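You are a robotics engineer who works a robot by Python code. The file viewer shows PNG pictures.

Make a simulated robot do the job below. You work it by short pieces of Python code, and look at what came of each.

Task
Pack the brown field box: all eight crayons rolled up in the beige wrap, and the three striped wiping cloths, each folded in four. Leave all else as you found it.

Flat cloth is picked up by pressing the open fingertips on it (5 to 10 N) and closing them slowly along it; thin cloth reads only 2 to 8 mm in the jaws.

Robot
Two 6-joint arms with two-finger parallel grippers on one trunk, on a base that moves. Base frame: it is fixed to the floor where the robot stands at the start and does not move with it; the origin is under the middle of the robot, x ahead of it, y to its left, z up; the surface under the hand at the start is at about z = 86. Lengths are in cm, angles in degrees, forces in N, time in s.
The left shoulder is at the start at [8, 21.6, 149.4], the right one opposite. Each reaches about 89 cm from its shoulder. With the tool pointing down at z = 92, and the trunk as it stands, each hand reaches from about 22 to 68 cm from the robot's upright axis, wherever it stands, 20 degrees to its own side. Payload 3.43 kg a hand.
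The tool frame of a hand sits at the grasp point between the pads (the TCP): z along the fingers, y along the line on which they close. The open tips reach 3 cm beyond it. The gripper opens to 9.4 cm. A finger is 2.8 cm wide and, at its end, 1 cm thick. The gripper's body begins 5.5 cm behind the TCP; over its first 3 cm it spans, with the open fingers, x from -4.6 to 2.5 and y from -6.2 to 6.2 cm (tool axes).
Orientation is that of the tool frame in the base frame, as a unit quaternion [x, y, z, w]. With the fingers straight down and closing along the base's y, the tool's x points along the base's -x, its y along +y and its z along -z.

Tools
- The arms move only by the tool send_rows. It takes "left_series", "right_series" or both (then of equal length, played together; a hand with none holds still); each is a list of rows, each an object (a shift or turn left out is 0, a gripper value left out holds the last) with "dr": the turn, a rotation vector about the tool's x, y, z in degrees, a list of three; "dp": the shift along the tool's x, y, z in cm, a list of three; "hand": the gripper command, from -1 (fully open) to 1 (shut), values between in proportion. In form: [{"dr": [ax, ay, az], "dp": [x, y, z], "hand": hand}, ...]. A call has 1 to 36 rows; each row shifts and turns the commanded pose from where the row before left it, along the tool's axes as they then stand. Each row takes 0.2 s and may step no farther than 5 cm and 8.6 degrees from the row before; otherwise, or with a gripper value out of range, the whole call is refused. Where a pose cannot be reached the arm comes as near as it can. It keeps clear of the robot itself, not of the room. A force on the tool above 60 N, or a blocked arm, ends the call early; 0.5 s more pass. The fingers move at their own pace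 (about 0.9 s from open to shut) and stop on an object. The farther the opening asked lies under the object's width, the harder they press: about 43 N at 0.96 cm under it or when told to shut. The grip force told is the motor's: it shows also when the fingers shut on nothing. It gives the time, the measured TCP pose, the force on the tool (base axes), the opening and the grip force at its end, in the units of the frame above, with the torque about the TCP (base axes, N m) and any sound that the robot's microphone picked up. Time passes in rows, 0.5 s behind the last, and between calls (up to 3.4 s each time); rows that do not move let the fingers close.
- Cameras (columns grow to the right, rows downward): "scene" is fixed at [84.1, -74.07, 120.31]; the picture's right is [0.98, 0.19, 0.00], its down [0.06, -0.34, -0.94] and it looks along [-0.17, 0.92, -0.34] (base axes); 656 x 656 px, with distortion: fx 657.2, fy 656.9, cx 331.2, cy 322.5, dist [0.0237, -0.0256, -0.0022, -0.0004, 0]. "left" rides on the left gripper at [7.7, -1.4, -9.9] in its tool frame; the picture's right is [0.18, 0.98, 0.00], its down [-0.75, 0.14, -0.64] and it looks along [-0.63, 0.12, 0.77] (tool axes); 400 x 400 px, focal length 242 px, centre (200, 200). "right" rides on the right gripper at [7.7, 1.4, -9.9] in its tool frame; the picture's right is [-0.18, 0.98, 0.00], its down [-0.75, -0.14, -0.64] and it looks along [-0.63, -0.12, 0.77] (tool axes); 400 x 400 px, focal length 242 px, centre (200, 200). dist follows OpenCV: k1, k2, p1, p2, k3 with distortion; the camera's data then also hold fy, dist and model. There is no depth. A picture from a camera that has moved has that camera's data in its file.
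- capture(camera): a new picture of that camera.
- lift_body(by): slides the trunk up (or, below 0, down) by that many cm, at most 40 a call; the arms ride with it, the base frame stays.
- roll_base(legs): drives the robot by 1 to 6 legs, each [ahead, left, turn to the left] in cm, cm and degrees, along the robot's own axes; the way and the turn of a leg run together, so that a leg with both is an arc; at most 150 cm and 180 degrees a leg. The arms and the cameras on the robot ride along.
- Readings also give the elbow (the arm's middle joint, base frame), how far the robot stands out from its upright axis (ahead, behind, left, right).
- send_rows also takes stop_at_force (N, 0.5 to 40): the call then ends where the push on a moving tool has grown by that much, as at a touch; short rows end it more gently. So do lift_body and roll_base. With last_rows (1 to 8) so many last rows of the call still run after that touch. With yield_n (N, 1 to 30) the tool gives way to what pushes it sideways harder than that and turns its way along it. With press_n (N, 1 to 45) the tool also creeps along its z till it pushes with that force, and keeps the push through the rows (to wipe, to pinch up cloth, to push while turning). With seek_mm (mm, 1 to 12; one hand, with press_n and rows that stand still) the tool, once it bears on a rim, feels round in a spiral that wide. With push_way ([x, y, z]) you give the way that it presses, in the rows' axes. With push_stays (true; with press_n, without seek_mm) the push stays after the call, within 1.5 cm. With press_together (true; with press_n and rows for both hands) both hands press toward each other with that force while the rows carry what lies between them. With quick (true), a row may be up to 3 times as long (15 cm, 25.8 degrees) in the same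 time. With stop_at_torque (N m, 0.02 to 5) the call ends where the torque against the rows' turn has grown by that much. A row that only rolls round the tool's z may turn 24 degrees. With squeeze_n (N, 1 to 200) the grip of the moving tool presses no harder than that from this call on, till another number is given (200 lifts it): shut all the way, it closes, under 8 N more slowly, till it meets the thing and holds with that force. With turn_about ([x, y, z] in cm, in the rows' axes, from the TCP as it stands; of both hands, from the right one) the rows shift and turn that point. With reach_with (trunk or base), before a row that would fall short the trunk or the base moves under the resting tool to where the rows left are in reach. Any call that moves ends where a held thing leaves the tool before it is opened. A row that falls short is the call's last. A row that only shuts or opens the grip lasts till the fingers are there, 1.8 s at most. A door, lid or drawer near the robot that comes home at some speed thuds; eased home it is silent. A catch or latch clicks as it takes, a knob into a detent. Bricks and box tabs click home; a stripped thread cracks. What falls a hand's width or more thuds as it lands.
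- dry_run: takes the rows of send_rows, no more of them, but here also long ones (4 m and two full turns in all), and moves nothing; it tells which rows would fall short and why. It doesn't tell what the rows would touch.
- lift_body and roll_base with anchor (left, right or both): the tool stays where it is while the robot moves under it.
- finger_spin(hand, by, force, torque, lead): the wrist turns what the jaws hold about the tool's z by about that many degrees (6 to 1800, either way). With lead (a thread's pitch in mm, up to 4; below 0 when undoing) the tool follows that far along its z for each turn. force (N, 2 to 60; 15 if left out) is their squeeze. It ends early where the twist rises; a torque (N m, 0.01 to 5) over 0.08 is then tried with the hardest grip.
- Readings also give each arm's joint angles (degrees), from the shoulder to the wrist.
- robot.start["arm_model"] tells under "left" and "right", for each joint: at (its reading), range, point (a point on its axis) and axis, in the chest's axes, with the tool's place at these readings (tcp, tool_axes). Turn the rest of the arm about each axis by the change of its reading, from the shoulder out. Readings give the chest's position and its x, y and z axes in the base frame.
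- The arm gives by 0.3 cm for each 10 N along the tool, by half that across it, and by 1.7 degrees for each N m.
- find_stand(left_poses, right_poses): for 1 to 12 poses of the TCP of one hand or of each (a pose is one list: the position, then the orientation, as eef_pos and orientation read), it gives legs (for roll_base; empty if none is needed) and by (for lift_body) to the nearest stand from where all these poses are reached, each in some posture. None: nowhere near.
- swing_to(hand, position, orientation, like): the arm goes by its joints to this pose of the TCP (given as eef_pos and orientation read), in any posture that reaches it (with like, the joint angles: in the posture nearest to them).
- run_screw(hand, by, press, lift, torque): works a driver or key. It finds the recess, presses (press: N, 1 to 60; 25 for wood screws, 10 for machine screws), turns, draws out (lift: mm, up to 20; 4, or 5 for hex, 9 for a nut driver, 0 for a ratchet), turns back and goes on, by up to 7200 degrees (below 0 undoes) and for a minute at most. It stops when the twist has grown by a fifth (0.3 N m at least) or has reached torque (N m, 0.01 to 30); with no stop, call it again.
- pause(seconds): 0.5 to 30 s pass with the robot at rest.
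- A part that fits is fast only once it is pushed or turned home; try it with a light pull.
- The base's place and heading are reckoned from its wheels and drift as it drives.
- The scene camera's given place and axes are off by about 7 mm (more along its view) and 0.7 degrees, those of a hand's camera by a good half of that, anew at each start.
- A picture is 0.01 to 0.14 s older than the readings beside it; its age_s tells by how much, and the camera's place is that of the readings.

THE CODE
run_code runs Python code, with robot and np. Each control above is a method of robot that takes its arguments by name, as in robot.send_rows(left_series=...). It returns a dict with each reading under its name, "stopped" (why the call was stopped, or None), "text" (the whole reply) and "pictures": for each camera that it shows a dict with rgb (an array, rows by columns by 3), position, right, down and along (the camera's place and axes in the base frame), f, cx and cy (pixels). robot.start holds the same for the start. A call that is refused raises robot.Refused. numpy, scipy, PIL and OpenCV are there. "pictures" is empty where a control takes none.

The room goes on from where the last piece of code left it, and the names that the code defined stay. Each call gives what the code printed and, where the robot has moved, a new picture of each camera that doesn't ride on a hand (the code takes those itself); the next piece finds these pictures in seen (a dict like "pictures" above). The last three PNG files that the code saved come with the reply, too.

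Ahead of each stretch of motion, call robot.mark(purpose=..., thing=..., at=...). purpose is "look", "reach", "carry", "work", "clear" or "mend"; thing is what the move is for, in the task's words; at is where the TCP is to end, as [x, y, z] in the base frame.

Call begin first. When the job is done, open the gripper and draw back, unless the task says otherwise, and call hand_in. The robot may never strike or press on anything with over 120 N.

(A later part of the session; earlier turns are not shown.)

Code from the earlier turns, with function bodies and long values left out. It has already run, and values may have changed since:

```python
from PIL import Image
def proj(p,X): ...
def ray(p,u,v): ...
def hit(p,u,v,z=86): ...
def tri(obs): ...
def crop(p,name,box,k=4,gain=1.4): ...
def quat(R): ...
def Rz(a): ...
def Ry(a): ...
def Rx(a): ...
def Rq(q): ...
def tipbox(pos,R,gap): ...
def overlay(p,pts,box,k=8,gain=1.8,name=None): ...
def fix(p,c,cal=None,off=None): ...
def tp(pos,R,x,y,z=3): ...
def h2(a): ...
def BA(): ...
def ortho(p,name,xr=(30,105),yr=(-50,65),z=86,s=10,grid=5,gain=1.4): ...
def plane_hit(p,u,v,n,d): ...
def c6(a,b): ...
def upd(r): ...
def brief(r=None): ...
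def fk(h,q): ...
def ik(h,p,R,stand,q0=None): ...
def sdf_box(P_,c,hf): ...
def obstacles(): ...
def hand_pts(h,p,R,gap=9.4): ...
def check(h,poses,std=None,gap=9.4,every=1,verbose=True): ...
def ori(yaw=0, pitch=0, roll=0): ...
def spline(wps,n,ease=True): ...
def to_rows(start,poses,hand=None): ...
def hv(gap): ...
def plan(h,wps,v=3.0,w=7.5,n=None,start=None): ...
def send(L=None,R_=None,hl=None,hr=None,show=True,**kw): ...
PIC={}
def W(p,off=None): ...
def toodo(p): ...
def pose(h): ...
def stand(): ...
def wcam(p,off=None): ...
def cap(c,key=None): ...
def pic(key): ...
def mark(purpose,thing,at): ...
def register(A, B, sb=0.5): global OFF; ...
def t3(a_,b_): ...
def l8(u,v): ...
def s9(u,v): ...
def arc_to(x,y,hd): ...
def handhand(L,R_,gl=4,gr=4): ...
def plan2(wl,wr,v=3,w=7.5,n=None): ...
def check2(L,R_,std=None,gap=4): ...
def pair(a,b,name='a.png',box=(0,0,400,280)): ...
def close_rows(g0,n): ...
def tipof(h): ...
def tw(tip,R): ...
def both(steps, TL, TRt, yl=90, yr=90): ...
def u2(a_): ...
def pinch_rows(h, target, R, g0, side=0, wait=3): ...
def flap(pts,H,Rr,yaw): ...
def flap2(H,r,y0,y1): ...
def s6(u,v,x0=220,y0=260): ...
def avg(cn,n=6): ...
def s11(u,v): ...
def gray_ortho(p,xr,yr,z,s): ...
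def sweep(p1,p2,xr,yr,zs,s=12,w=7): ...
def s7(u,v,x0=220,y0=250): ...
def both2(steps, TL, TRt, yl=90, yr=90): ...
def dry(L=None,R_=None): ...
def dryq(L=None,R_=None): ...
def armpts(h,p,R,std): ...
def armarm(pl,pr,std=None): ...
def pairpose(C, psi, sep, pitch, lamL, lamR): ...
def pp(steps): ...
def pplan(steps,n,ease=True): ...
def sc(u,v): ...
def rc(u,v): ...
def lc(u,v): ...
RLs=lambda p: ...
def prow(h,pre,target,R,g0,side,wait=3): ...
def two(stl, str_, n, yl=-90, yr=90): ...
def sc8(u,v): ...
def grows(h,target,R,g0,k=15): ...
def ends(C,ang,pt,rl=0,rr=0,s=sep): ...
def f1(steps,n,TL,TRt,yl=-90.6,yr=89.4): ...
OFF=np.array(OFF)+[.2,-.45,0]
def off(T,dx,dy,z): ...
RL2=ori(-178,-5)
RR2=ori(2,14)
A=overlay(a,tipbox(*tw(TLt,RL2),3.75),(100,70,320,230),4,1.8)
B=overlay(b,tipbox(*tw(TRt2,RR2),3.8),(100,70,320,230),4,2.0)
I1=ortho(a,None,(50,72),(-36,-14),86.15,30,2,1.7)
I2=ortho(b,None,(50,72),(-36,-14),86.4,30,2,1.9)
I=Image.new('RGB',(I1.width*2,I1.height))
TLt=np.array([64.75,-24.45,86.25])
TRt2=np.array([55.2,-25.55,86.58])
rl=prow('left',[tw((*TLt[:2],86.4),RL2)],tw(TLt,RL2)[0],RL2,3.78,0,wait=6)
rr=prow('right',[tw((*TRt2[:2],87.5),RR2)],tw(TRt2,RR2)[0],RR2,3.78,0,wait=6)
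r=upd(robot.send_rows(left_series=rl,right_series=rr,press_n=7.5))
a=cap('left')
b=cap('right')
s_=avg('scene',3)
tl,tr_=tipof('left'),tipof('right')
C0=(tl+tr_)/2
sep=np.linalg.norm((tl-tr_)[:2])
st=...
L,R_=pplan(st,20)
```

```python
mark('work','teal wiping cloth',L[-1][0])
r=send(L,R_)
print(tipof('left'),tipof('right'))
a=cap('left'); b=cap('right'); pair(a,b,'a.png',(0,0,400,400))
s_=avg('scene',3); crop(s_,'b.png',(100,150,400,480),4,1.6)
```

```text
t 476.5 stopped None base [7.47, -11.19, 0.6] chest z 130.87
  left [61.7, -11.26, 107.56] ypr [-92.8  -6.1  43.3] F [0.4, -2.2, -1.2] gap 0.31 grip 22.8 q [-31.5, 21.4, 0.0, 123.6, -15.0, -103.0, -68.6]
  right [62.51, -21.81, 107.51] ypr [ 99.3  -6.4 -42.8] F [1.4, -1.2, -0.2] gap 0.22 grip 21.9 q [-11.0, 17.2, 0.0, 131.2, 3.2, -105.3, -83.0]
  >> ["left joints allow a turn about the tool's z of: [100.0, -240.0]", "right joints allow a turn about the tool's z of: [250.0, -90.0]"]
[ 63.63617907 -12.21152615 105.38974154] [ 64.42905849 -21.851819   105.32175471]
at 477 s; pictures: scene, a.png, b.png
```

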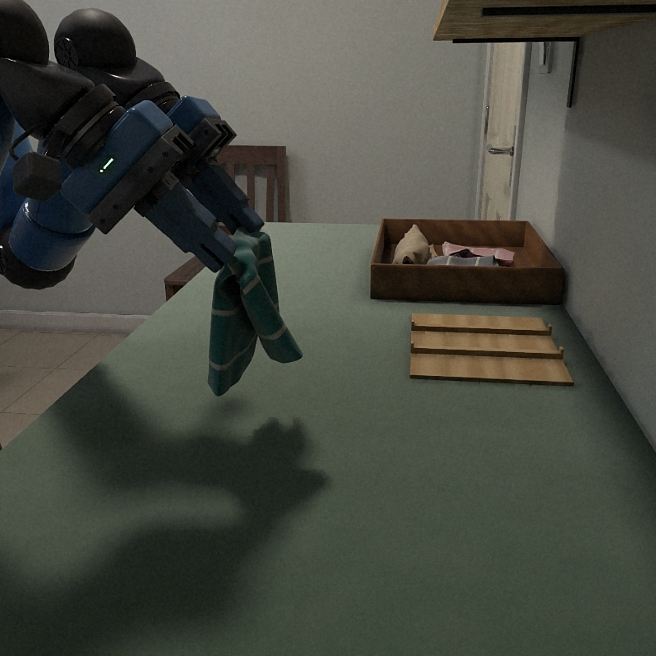

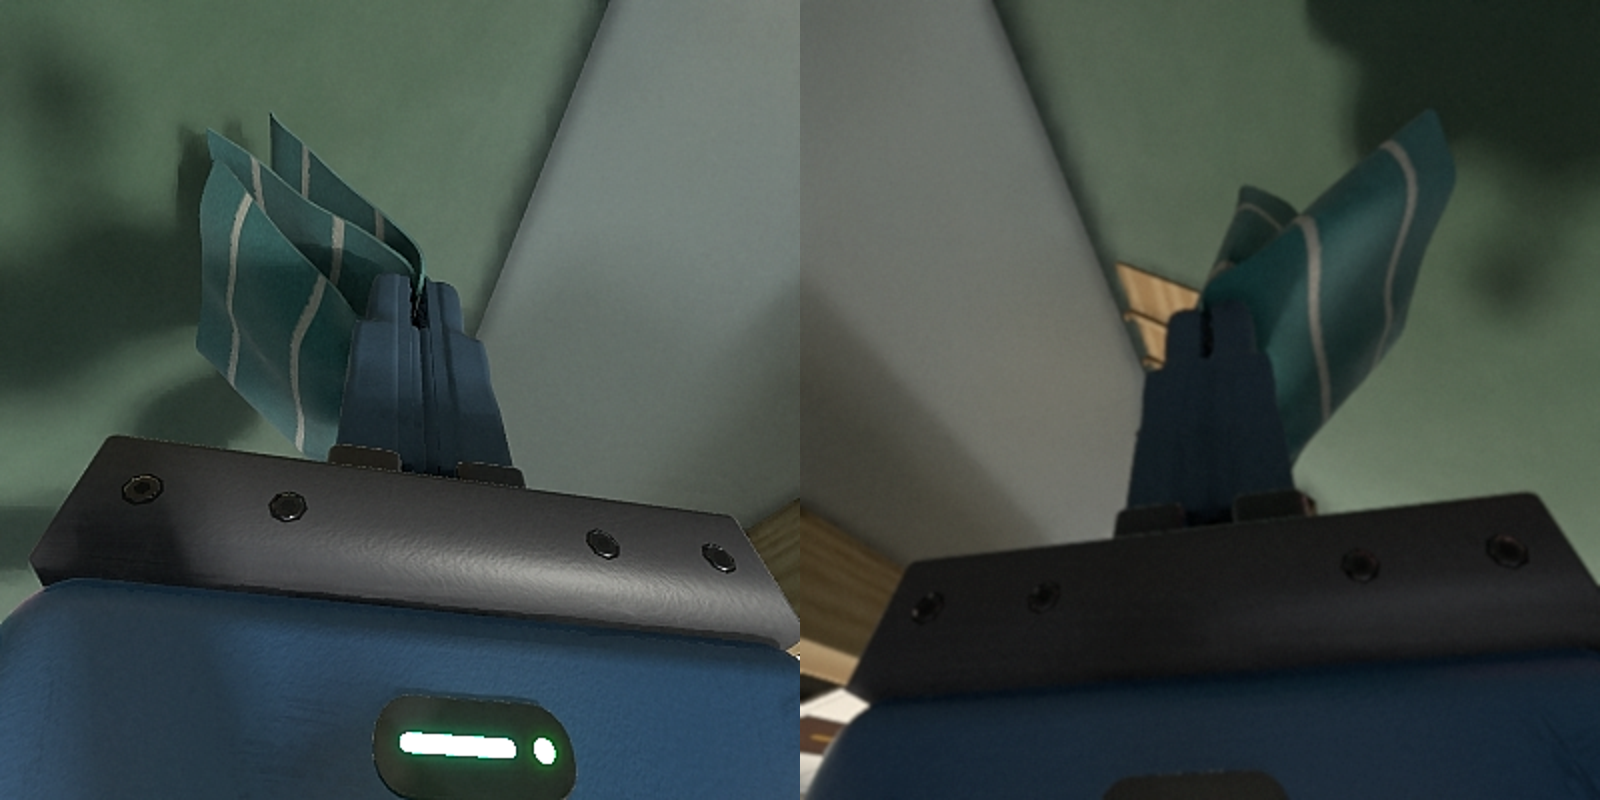

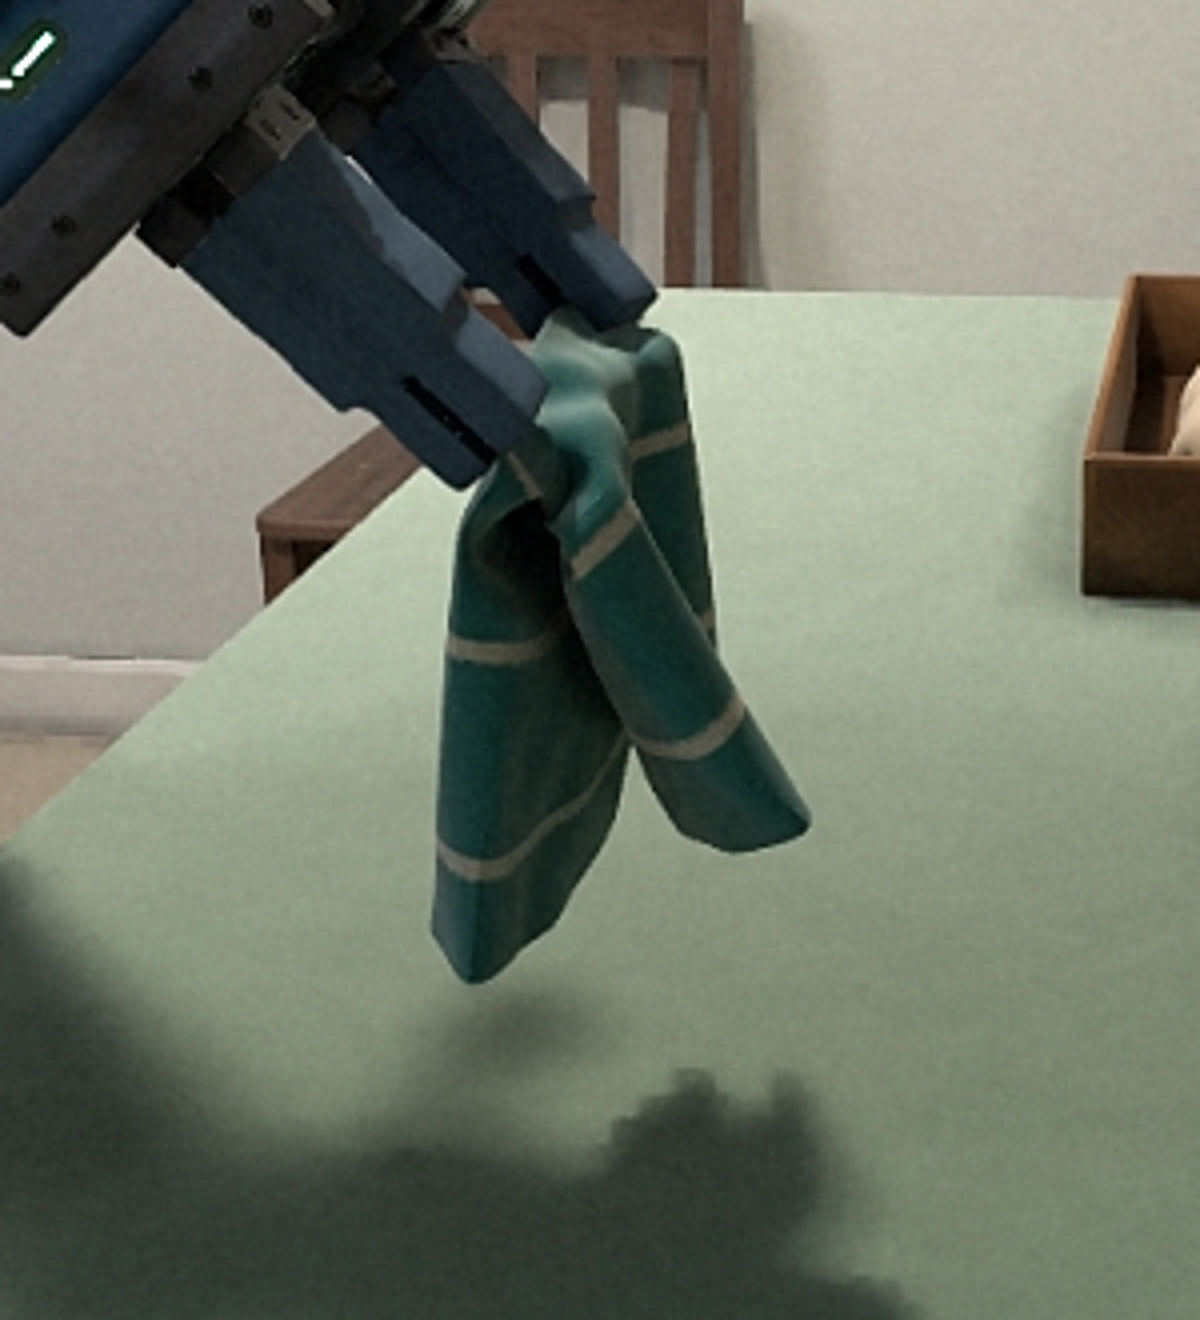

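```python
print('near flap low corner',tri([(b,1430/2-400,110/2),(s_,100+475/4,150+983/4)]))
print('far flap corner',tri([(b,1243/2-400,187/2),(s_,100+808/4,150+825/4)]))
print([k for k in PIC][-15:])
```

```text
near flap low corner (array([ 63.76331483, -24.20780983,  93.27316707]), [array([ 0.5, -0.3]), array([ 0.3, -0.2])])
far flap corner (array([ 70.62088783, -20.92546505,  96.14567887]), [array([-1. ,  0.8]), array([-0.8,  1. ])])
['p0r', 'p1l', 'p1r', 'p2l', 'p2r', 'p3l', 'p3r', 'p5l', 'p5r', 'p6l', 'p6r', 't0l', 't0r', 't1l', 't1r']
at 477 s; pictures: none, as the robot has not moved
```

```python
std=(4.95,35,3.0,130.87)
for C,pt in [((80,38,106),52),((90,38.6,104.5),58),((92.7,38.7,100.8),56),((92.7,38.7,100.8),62),((92.7,38.7,100.8),68),((87,38.4,94),48),((82,38.1,89.7),30)]:
    pl,pr=pairpose(C,-90,10.3,pt,9,9); print(C,pt); check2([pl],[pr],std,.3)
print(arc_to(4.95,35,3.0))
```

```text
(80, 38, 106) 52
left ik err 0.0 {} qmin [-16.  35.  94.  -4. -77. -79.] qmax [-16.  35.  94.  -4. -77. -79.]
right ik err 0.0 {} qmin [-13.  34.  95.  -1. -77. -82.] qmax [-13.  34.  95.  -1. -77. -82.]
rows 1 hand-hand 3.9
(90, 38.6, 104.5) 58
left ik err 0.0 {} qmin [-14.  45.  68.  -4. -54. -80.] qmax [-14.  45.  68.  -4. -54. -80.]
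right ik err 0.0 {} qmin [-11.  45.  69.  -0. -55. -84.] qmax [-11.  45.  69.  -0. -55. -84.]
rows 1 hand-hand 3.9
(92.7, 38.7, 100.8) 56
left ik err 0.0 {} qmin [-13.  50.  52.  -3. -46. -80.] qmax [-13.  50.  52.  -3. -46. -80.]
right ik err 0.0 {} qmin [-11.  50.  53.   1. -46. -85.] qmax [-11.  50.  53.   1. -46. -85.]
rows 1 hand-hand 3.9
(92.7, 38.7, 100.8) 62
left ik err 0.0 {} qmin [-13.  47.  55.  -5. -40. -80.] qmax [-13.  47.  55.  -5. -40. -80.]
right ik err 0.0 {} qmin [-11.  46.  56.  -0. -40. -85.] qmax [-11.  46.  56.  -0. -40. -85.]
rows 1 hand-hand 3.9
(92.7, 38.7, 100.8) 68
left ik err 0.0 {} qmin [-13.  44.  56.  -8. -32. -78.] qmax [-13.  44.  56.  -8. -32. -78.]
right ik err 0.0 {} qmin [-11.  44.  57.  -1. -32. -85.] qmax [-11.  44.  57.  -1. -32. -85.]
rows 1 hand-hand 3.9
(87, 38.4, 94) 48
left ik err 0.0 {} qmin [-14.  41.  62.  -2. -54. -79.] qmax [-14.  41.  62.  -2. -54. -79.]
right ik err 0.0 {'boxR': np.float64(3.2)} qmin [-12.  41.  63.   1. -55. -83.] qmax [-12.  41.  63.   1. -55. -83.]
rows 1 hand-hand 3.9
(82, 38.1, 89.7) 30
left ik err 0.0 {'boxF': np.float64(2.9)} qmin [-14.  43.  60.   2. -71. -78.] qmax [-14.  43.  60.   2. -71. -78.]
right ik err 0.0 {'boxF': np.float64(2.9), 'boxR': np.float64(2.1)} qmin [-11.  42.  61.   4. -72. -82.] qmax [-11.  42.  61.   4. -72. -82.]
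rows 1 hand-hand 3.9
[-0.71, 47.21, 1.93]
at 477 s; pictures: none, as the robot has not moved
```

```python
mark('carry','teal wiping cloth',(59.5,36.5,107.5))
r=upd(robot.roll_base(legs=[arc_to(4.95,35,3.0)])); brief(r); print(stand(),tipof('left'),tipof('right'))
a=avg('left',2); b=avg('right',2); pair(a,b,'a.png',(0,0,400,400))
s_=avg('scene',3); crop(s_,'b.png',(260,100,600,340),4,1.6)
```

```text
t 480.6 stopped None base [5.56, 35.49, 2.5] chest z 130.87
  left [59.6, 37.17, 107.59] ypr [-91.   -6.2  43.3] F [-0.4, -3.0, -1.0] gap 0.31 grip 23.2 q [-31.5, 21.5, 0.0, 123.5, -15.0, -103.0, -68.7]
  right [60.74, 26.67, 107.53] ypr [101.1  -6.4 -42.7] F [-0.1, -1.6, -0.1] gap 0.22 grip 21.6 q [-11.1, 17.3, 0.0, 131.1, 3.1, -105.3, -82.9]
(np.float64(4.938390253442192), np.float64(34.55045155278133), np.float64(2.8844893354922734), np.float64(130.86999999999998)) [ 61.26105849  36.26598301 105.41834825] [ 62.35569941  26.67723488 105.34001568]
at 481 s; pictures: scene, a.png, b.png
```

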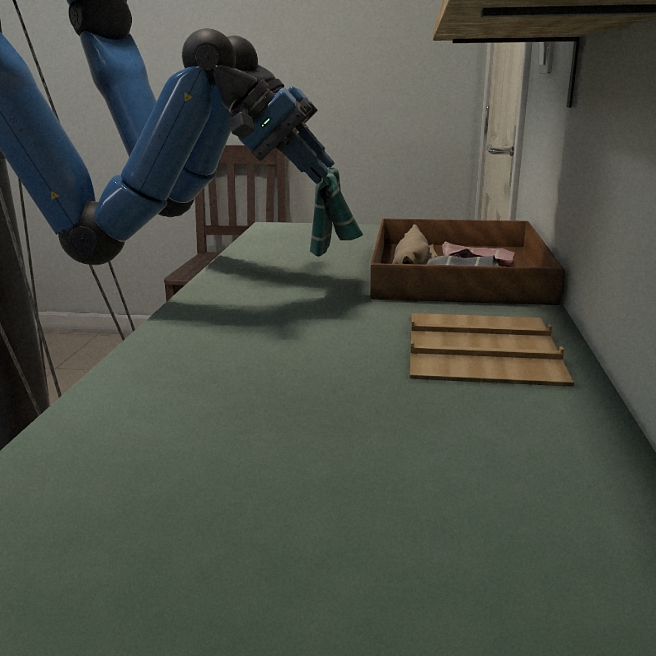

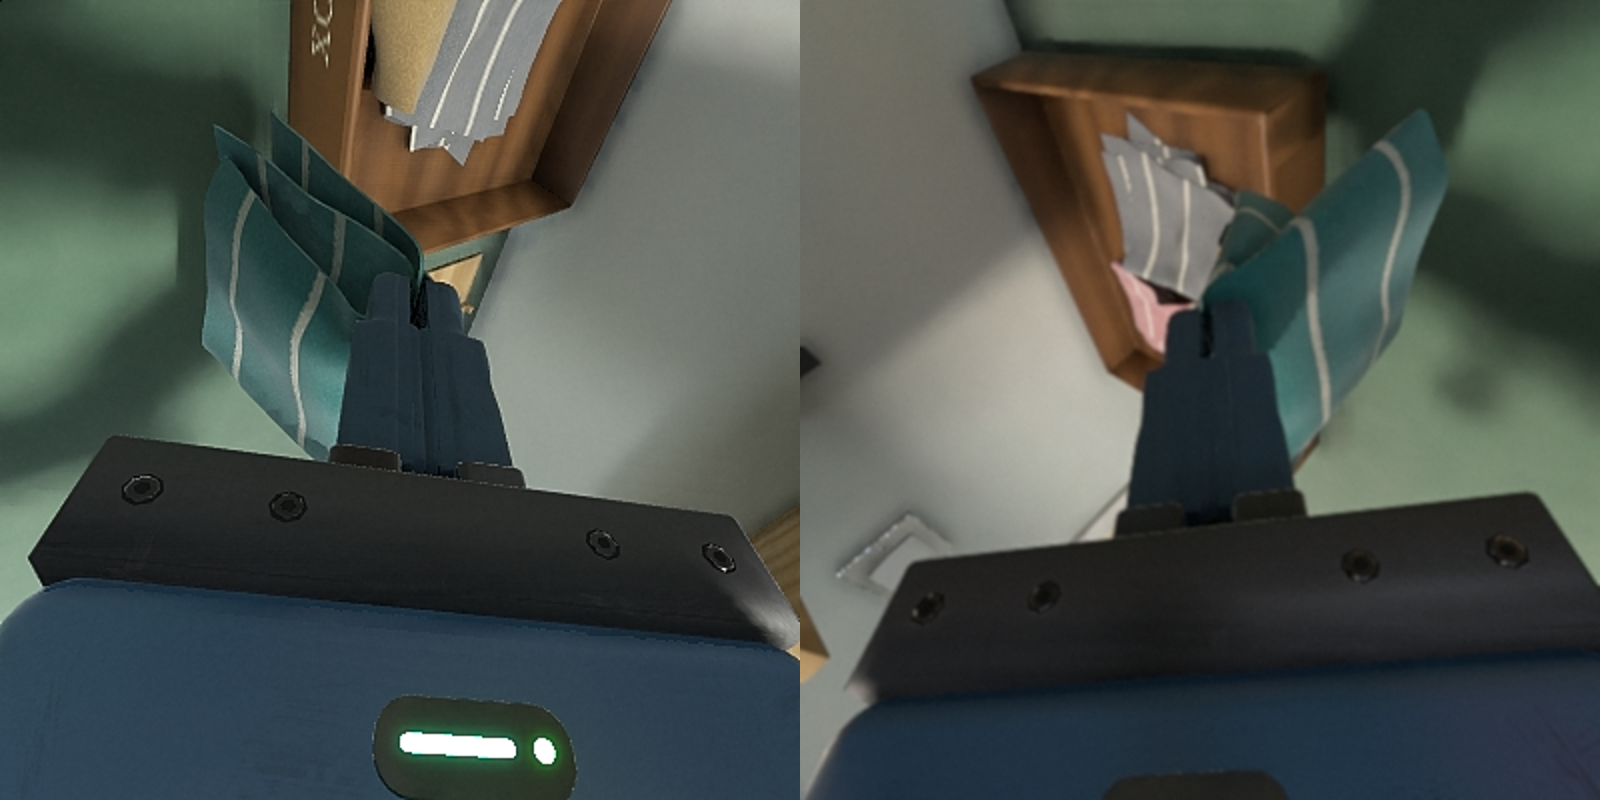

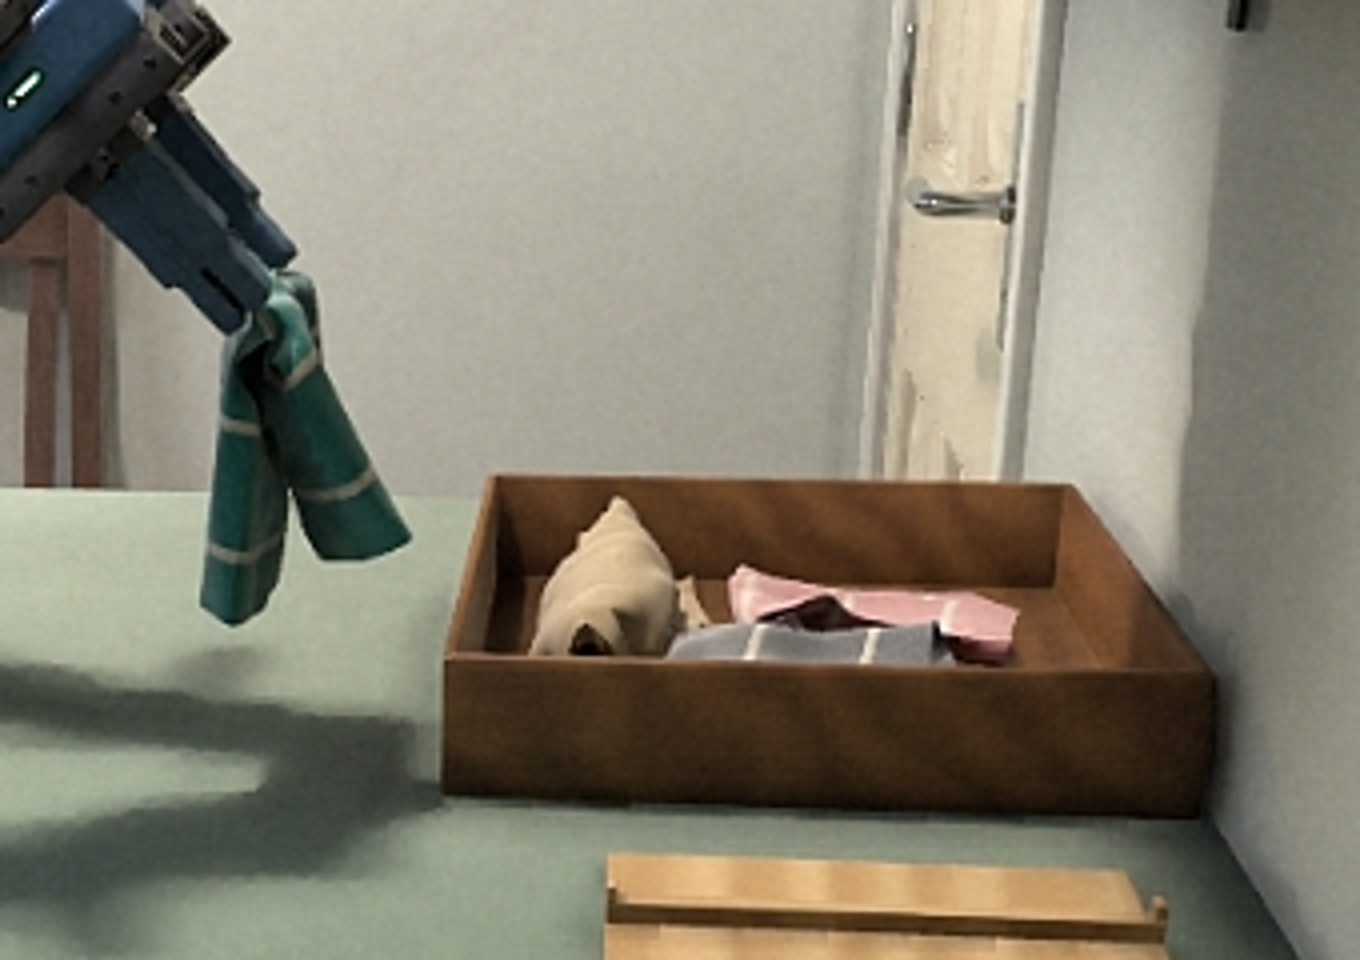

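```python
print(hit(b,972/2-400,77/2,91.7),hit(b,1269/2-400,113/2,91.7),hit(a,571/2,206/2,91.7), tri([(b,972/2-400,77/2),(a,571/2,206/2)]))
print('scene',hit(s_,260+444/4,100+656/4,91.7),hit(s_,260+1216/4,100+673/4,91.7))
I1=ortho(a,None,(64,104),(22,62),91.7,18,5,1.3); I2=ortho(b,None,(64,104),(22,62),91.7,18,5,1.6)
I=Image.new('RGB',(I1.width*2,I1.height)); I.paste(I1,(0,0)); I.paste(I2,(I1.width,0)); I.save('a.png')
I1=ortho(a,None,(64,104),(22,62),87.2,18,5,1.3); I2=ortho(b,None,(64,104),(22,62),87.2,18,5,1.6)
I=Image.new('RGB',(I1.width*2,I1.height)); I.paste(I1,(0,0)); I.paste(I2,(I1.width,0)); I.save('b.png')
```

```text
[99.66765825 28.9280688  91.7       ] [70.14343842 26.50786154 91.7       ] [99.78981695 28.72747759 91.7       ] (array([99.40501347, 28.85022771, 91.84682293]), [array([-0.1,  0. ]), array([-0.1, -0. ])])
scene [70.52624478 27.35793026 91.7       ] [100.47771029  29.94114399  91.7       ]
at 481 s; pictures: a.png, b.png
```

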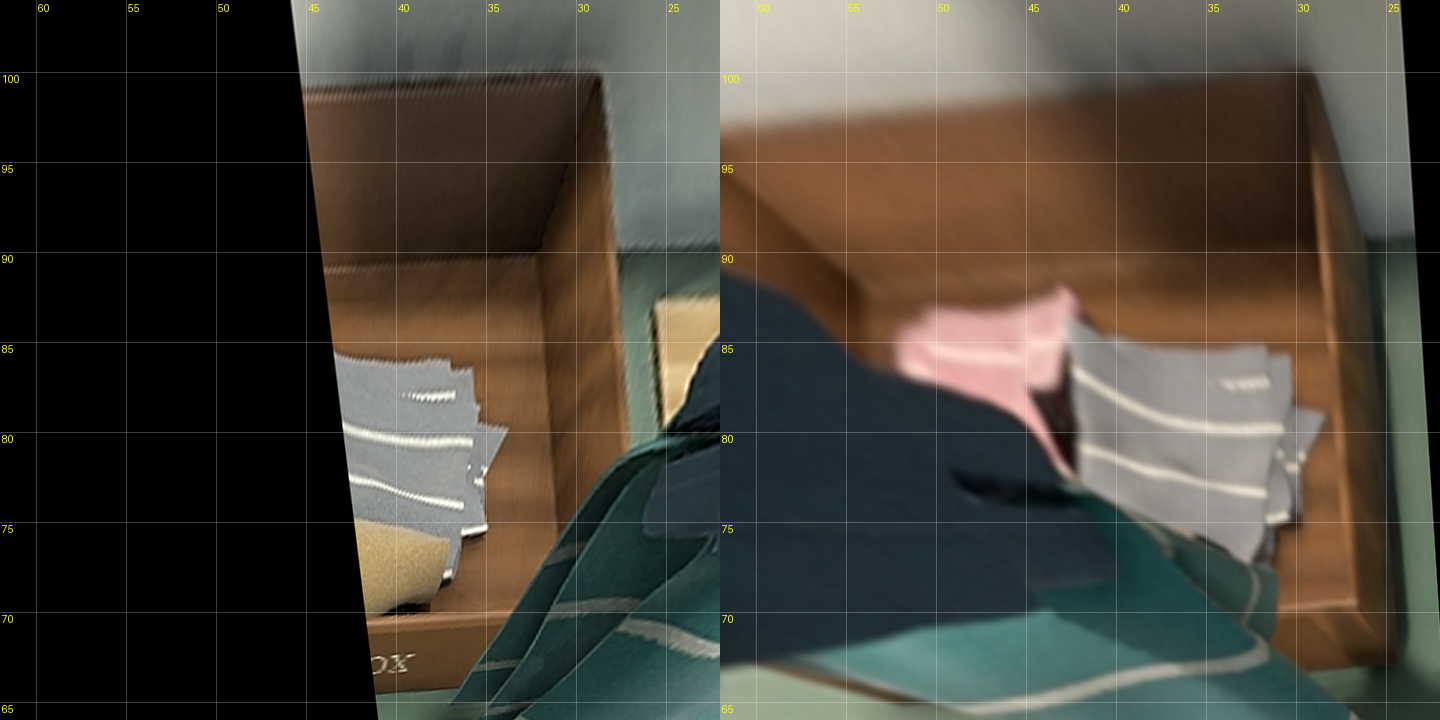

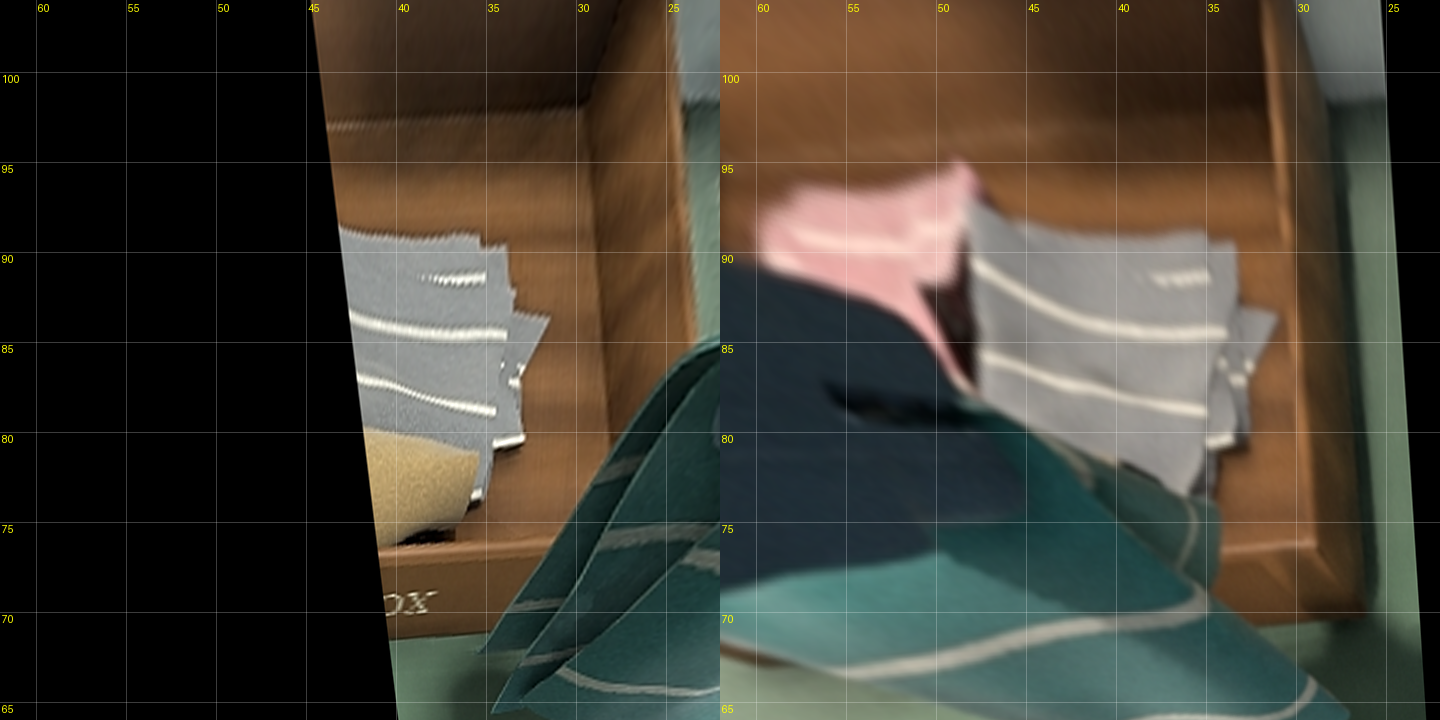

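```python
OFF=np.array(OFF)+[.5,.25,0]
tl,tr_=tipof('left'),tipof('right'); C0=(tl+tr_)/2; d=tr_-tl; sep=np.linalg.norm(d[:2]); psi0=np.degrees(np.arctan2(d[1],d[0]))-3.7; print(C0,sep,psi0)
st=[(C0,psi0,sep,43,9,9),((72,34.8,106),-89.5,10.1,44,9,9),((83,37,105.2),-90,10.3,45,9,9),((90,37.8,102.6),-90,10.3,46,9,9),((92.2,38.0,100.2),-90,10.3,46,9,9)]
L,R_=pplan(st,18)
print(check2(L,R_,gap=.3),min(armarm(l,r_) for l,r_ in zip(L,R_)),dry(L,R_))
print(check('left',L,None,.3,verbose=False)[1]['shelf'],check('right',R_,None,.3,verbose=False)[1]['shelf'])
print(to_rows(pose('left'),L)[0],to_rows(pose('right'),R_)[0])
st2=[((92.2,38.0,100.2),-90,10.3,46,9,9),((91.0,37.95,97.6),-90,10.3,46,9,9),((88,37.75,94.2),-90,10.3,44,9,9),((84.5,37.5,91.2),-90,10.3,38,9,9),((81.6,37.3,89.3),-90,10.3,30,9,9)]
L2,R2=pplan(st2,14); print(check2(L2,R2,gap=.3))
```

```text
[ 62.30837895  31.72160895 105.37918196] 9.651027377126924 -87.18737071024073
left ik err 0.0 {'shelf': np.float64(2.9)} qmin [ -30.   22.   47.  -12. -101.  -80.] qmax [-13.  55. 123.  -1. -56. -68.]
right ik err 0.0 {'shelf': np.float64(2.9)} qmin [ -12.   18.   49.    1. -104.  -85.] qmax [-10.  54. 130.   3. -57. -82.]
rows 18 hand-hand 3.3
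(np.float64(1.281209800504699e-10), np.float64(3.3)) 3.3 True
2.9450595493527443 2.945059549352739
{'dp': [0.4309, 0.7008, 0.5244], 'dr': [-0.3431, -1.4798, -1.4031]} {'dp': [-0.1889, -0.7176, 0.5009], 'dr': [0.4789, 0.9421, -1.2918]}
left ik err 0.0 {'boxF': np.float64(2.3), 'table': np.float64(3.9)} qmin [-14.  41.  48.  -1. -72. -80.] qmax [-13.  54.  62.   1. -55. -78.]
right ik err 0.0 {'boxF': np.float64(2.3), 'boxR': np.float64(1.4), 'table': np.float64(3.9)} qmin [-11.  40.  50.   2. -73. -85.] qmax [-10.  53.  64.   4. -56. -82.]
rows 14 hand-hand 3.9
(np.float64(1.3316432338580273e-10), np.float64(3.9))
at 481 s; pictures: scene
```

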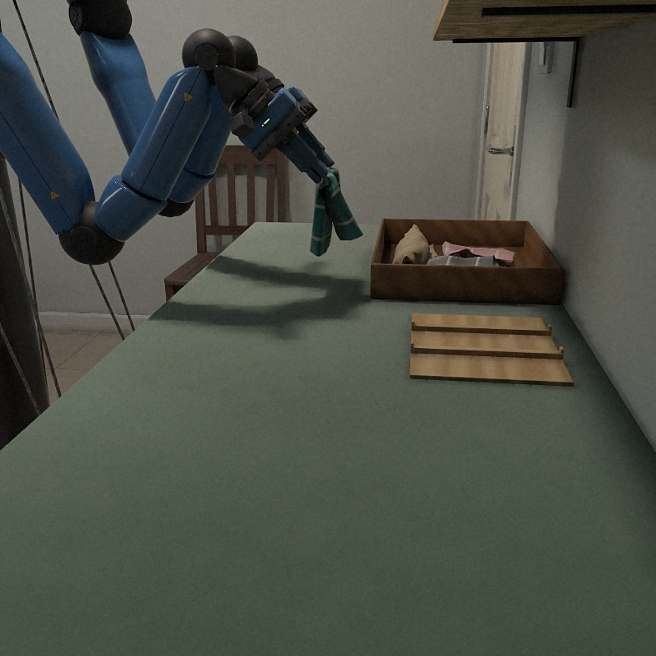

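```python
st=[(C0,psi0,sep,43,9,9),((72,34.8,106),-89.5,10.1,46,9,9),((83,37,105.0),-90,10.3,49,9,9),((89.8,37.9,102.4),-90,10.3,50,9,9),((92.0,38.2,100.2),-90,10.3,50,9,9)]
L,R_=pplan(st,18)
e=check2(L,R_,gap=.3); sh=min(check('left',L,None,.3,verbose=False)[1]['shelf'],check('right',R_,None,.3,verbose=False)[1]['shelf']); print(e,sh)
if dry(L,R_) and sh>3.5:
    mark('carry','teal wiping cloth',L[-1][0])
    r=send(L,R_)
    print(tipof('left'),tipof('right'))
    a=avg('left',2); b=avg('right',2); pair(a,b,'a.png',(0,0,400,400))
    s_=avg('scene',3); crop(s_,'b.png',(340,90,620,320),5,1.6)
```

```text
left ik err 0.0 {} qmin [ -30.   22.   52.  -12. -101.  -80.] qmax [-13.  51. 123.  -2. -53. -68.]
right ik err 0.0 {} qmin [ -12.   18.   54.    1. -104.  -85.] qmax [-11.  51. 130.   2. -54. -82.]
rows 18 hand-hand 3.3
(np.float64(1.3037416537900604e-10), np.float64(3.3)) 4.767938738875958
t 484.6 stopped None base [5.56, 35.49, 2.5] chest z 130.87
  left [89.32, 43.78, 102.04] ypr [-93.8  -5.9  50.2] F [0.3, -5.2, -0.7] gap 0.31 grip 22.5 q [-12.9, 51.3, 0.0, 52.7, -1.6, -53.5, -80.4]
  right [89.96, 32.73, 102.13] ypr [100.2  -5.9 -50.4] F [0.1, 1.9, 2.4] gap 0.22 grip 21.5 q [-10.9, 50.6, 0.0, 54.1, 1.6, -53.9, -84.4]
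  >> ["left joints allow a turn about the tool's z of: [90.0, -250.0]", "right joints allow a turn about the tool's z of: [250.0, -80.0]"]
[ 91.67640441  43.22334942 100.12861218] [ 92.33007302  33.13022508 100.22835042]
at 486 s; pictures: scene, a.png, b.png
```

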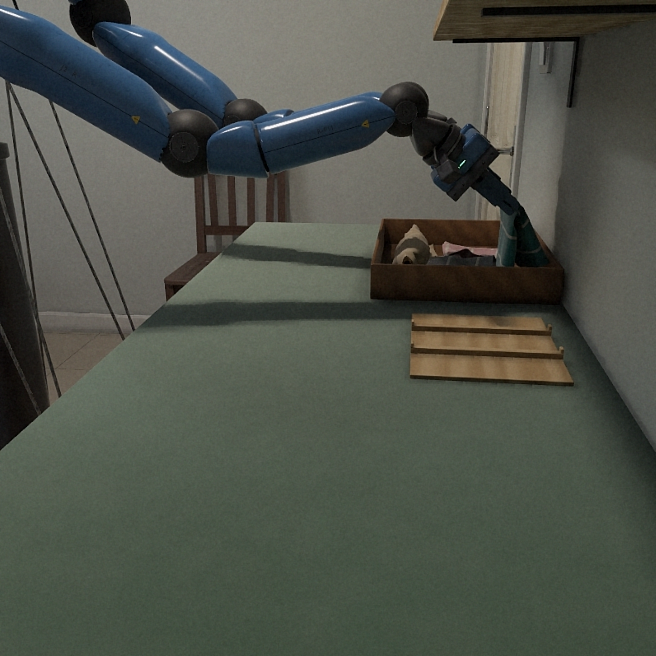

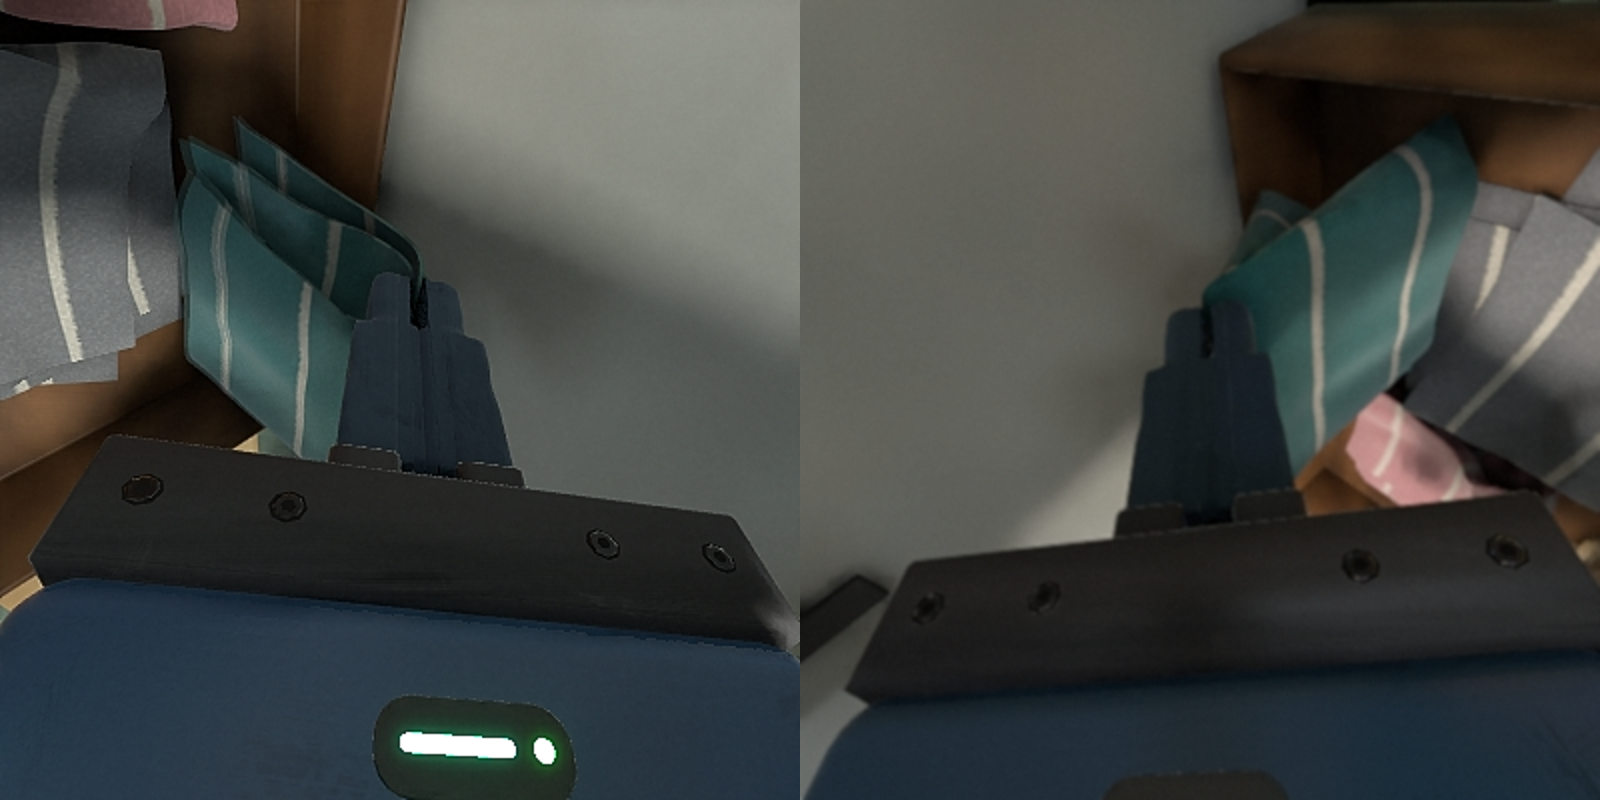

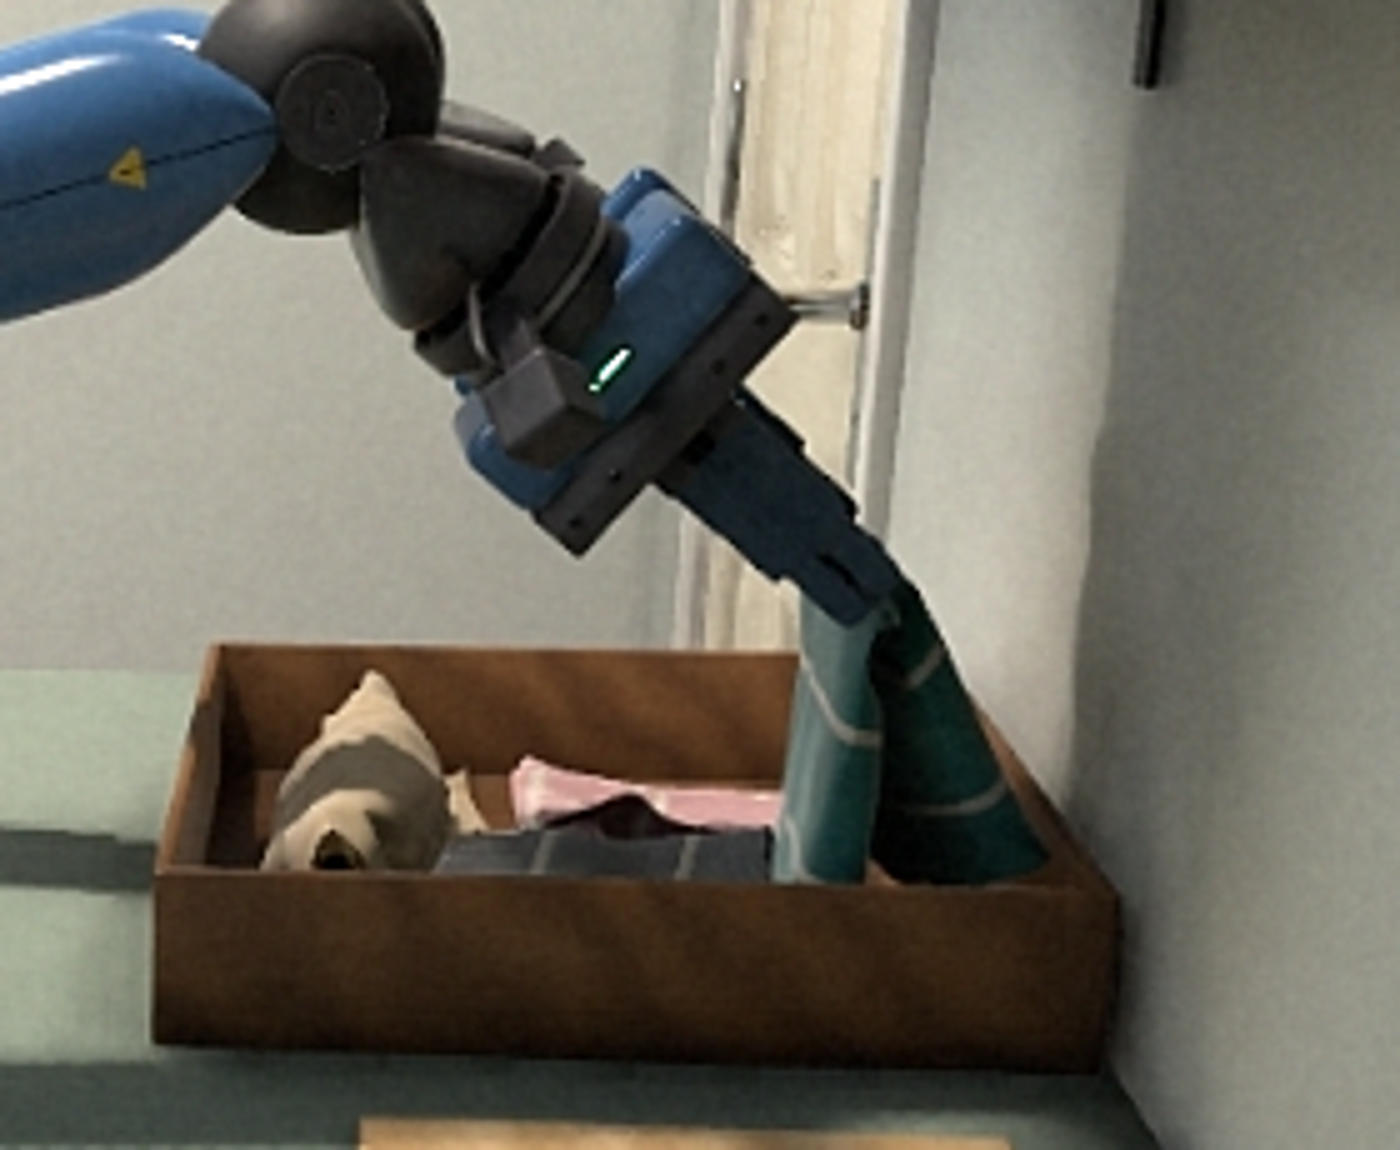

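```python
tl,tr_=tipof('left'),tipof('right'); C0=(tl+tr_)/2
st2=[(C0,-90,10.15,50,9,9),((92.0,38.25,98.7),-90,9.95,49,9,9),((90.6,38.2,96.4),-90,9.9,47,9,9),((88,38.05,93.8),-90,9.9,43,9,9),((84.8,37.85,91.3),-90,9.9,35,9,9),((82.1,37.7,89.5),-90,9.9,26,9,9)]
L,R_=pplan(st2,15); e=check2(L,R_,gap=.3); print(e)
if dry(L,R_) and e[0]<.1:
    mark('carry','teal wiping cloth',L[-1][0])
    r=send(L,R_)
    print(tipof('left'),tipof('right'))
    a=avg('left',2); b=avg('right',2); pair(a,b,'a.png',(0,0,400,400))
    s_=avg('scene',3); crop(s_,'b.png',(340,130,600,320),5,1.7)
```

```text
left ik err 0.0 {'boxF': np.float64(3.4)} qmin [-14.  44.  50.  -2. -74. -80.] qmax [-13.  52.  58.   3. -52. -78.]
right ik err 0.0 {'boxF': np.float64(3.4), 'boxR': np.float64(2.4)} qmin [-12.  43.  51.   2. -75. -84.] qmax [-11.  51.  59.   4. -52. -82.]
rows 15 hand-hand 3.5
(np.float64(1.8684232097486548e-10), np.float64(3.5))
t 489.4 stopped None base [5.56, 35.49, 2.5] chest z 130.87
  left [80.47, 43.28, 92.21] ypr [-90.4  -8.1  26.5] F [-0.8, -3.1, -0.9] gap 0.29 grip 22.9 q [-13.4, 44.8, 0.0, 56.5, 2.6, -73.8, -77.7]
  right [81.05, 32.29, 92.2] ypr [ 97.5  -8.3 -26.1] F [1.1, 1.4, -0.6] gap 0.22 grip 21.8 q [-11.2, 44.5, 0.0, 57.3, 4.8, -74.7, -81.9]
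  >> ["left joints allow a turn about the tool's z of: [90.0, -250.0]", "right joints allow a turn about the tool's z of: [250.0, -90.0]"]
[81.87927286 42.62595292 89.55199158] [82.44275631 32.58586112 89.53500386]
at 489 s; pictures: scene, a.png, b.png
```

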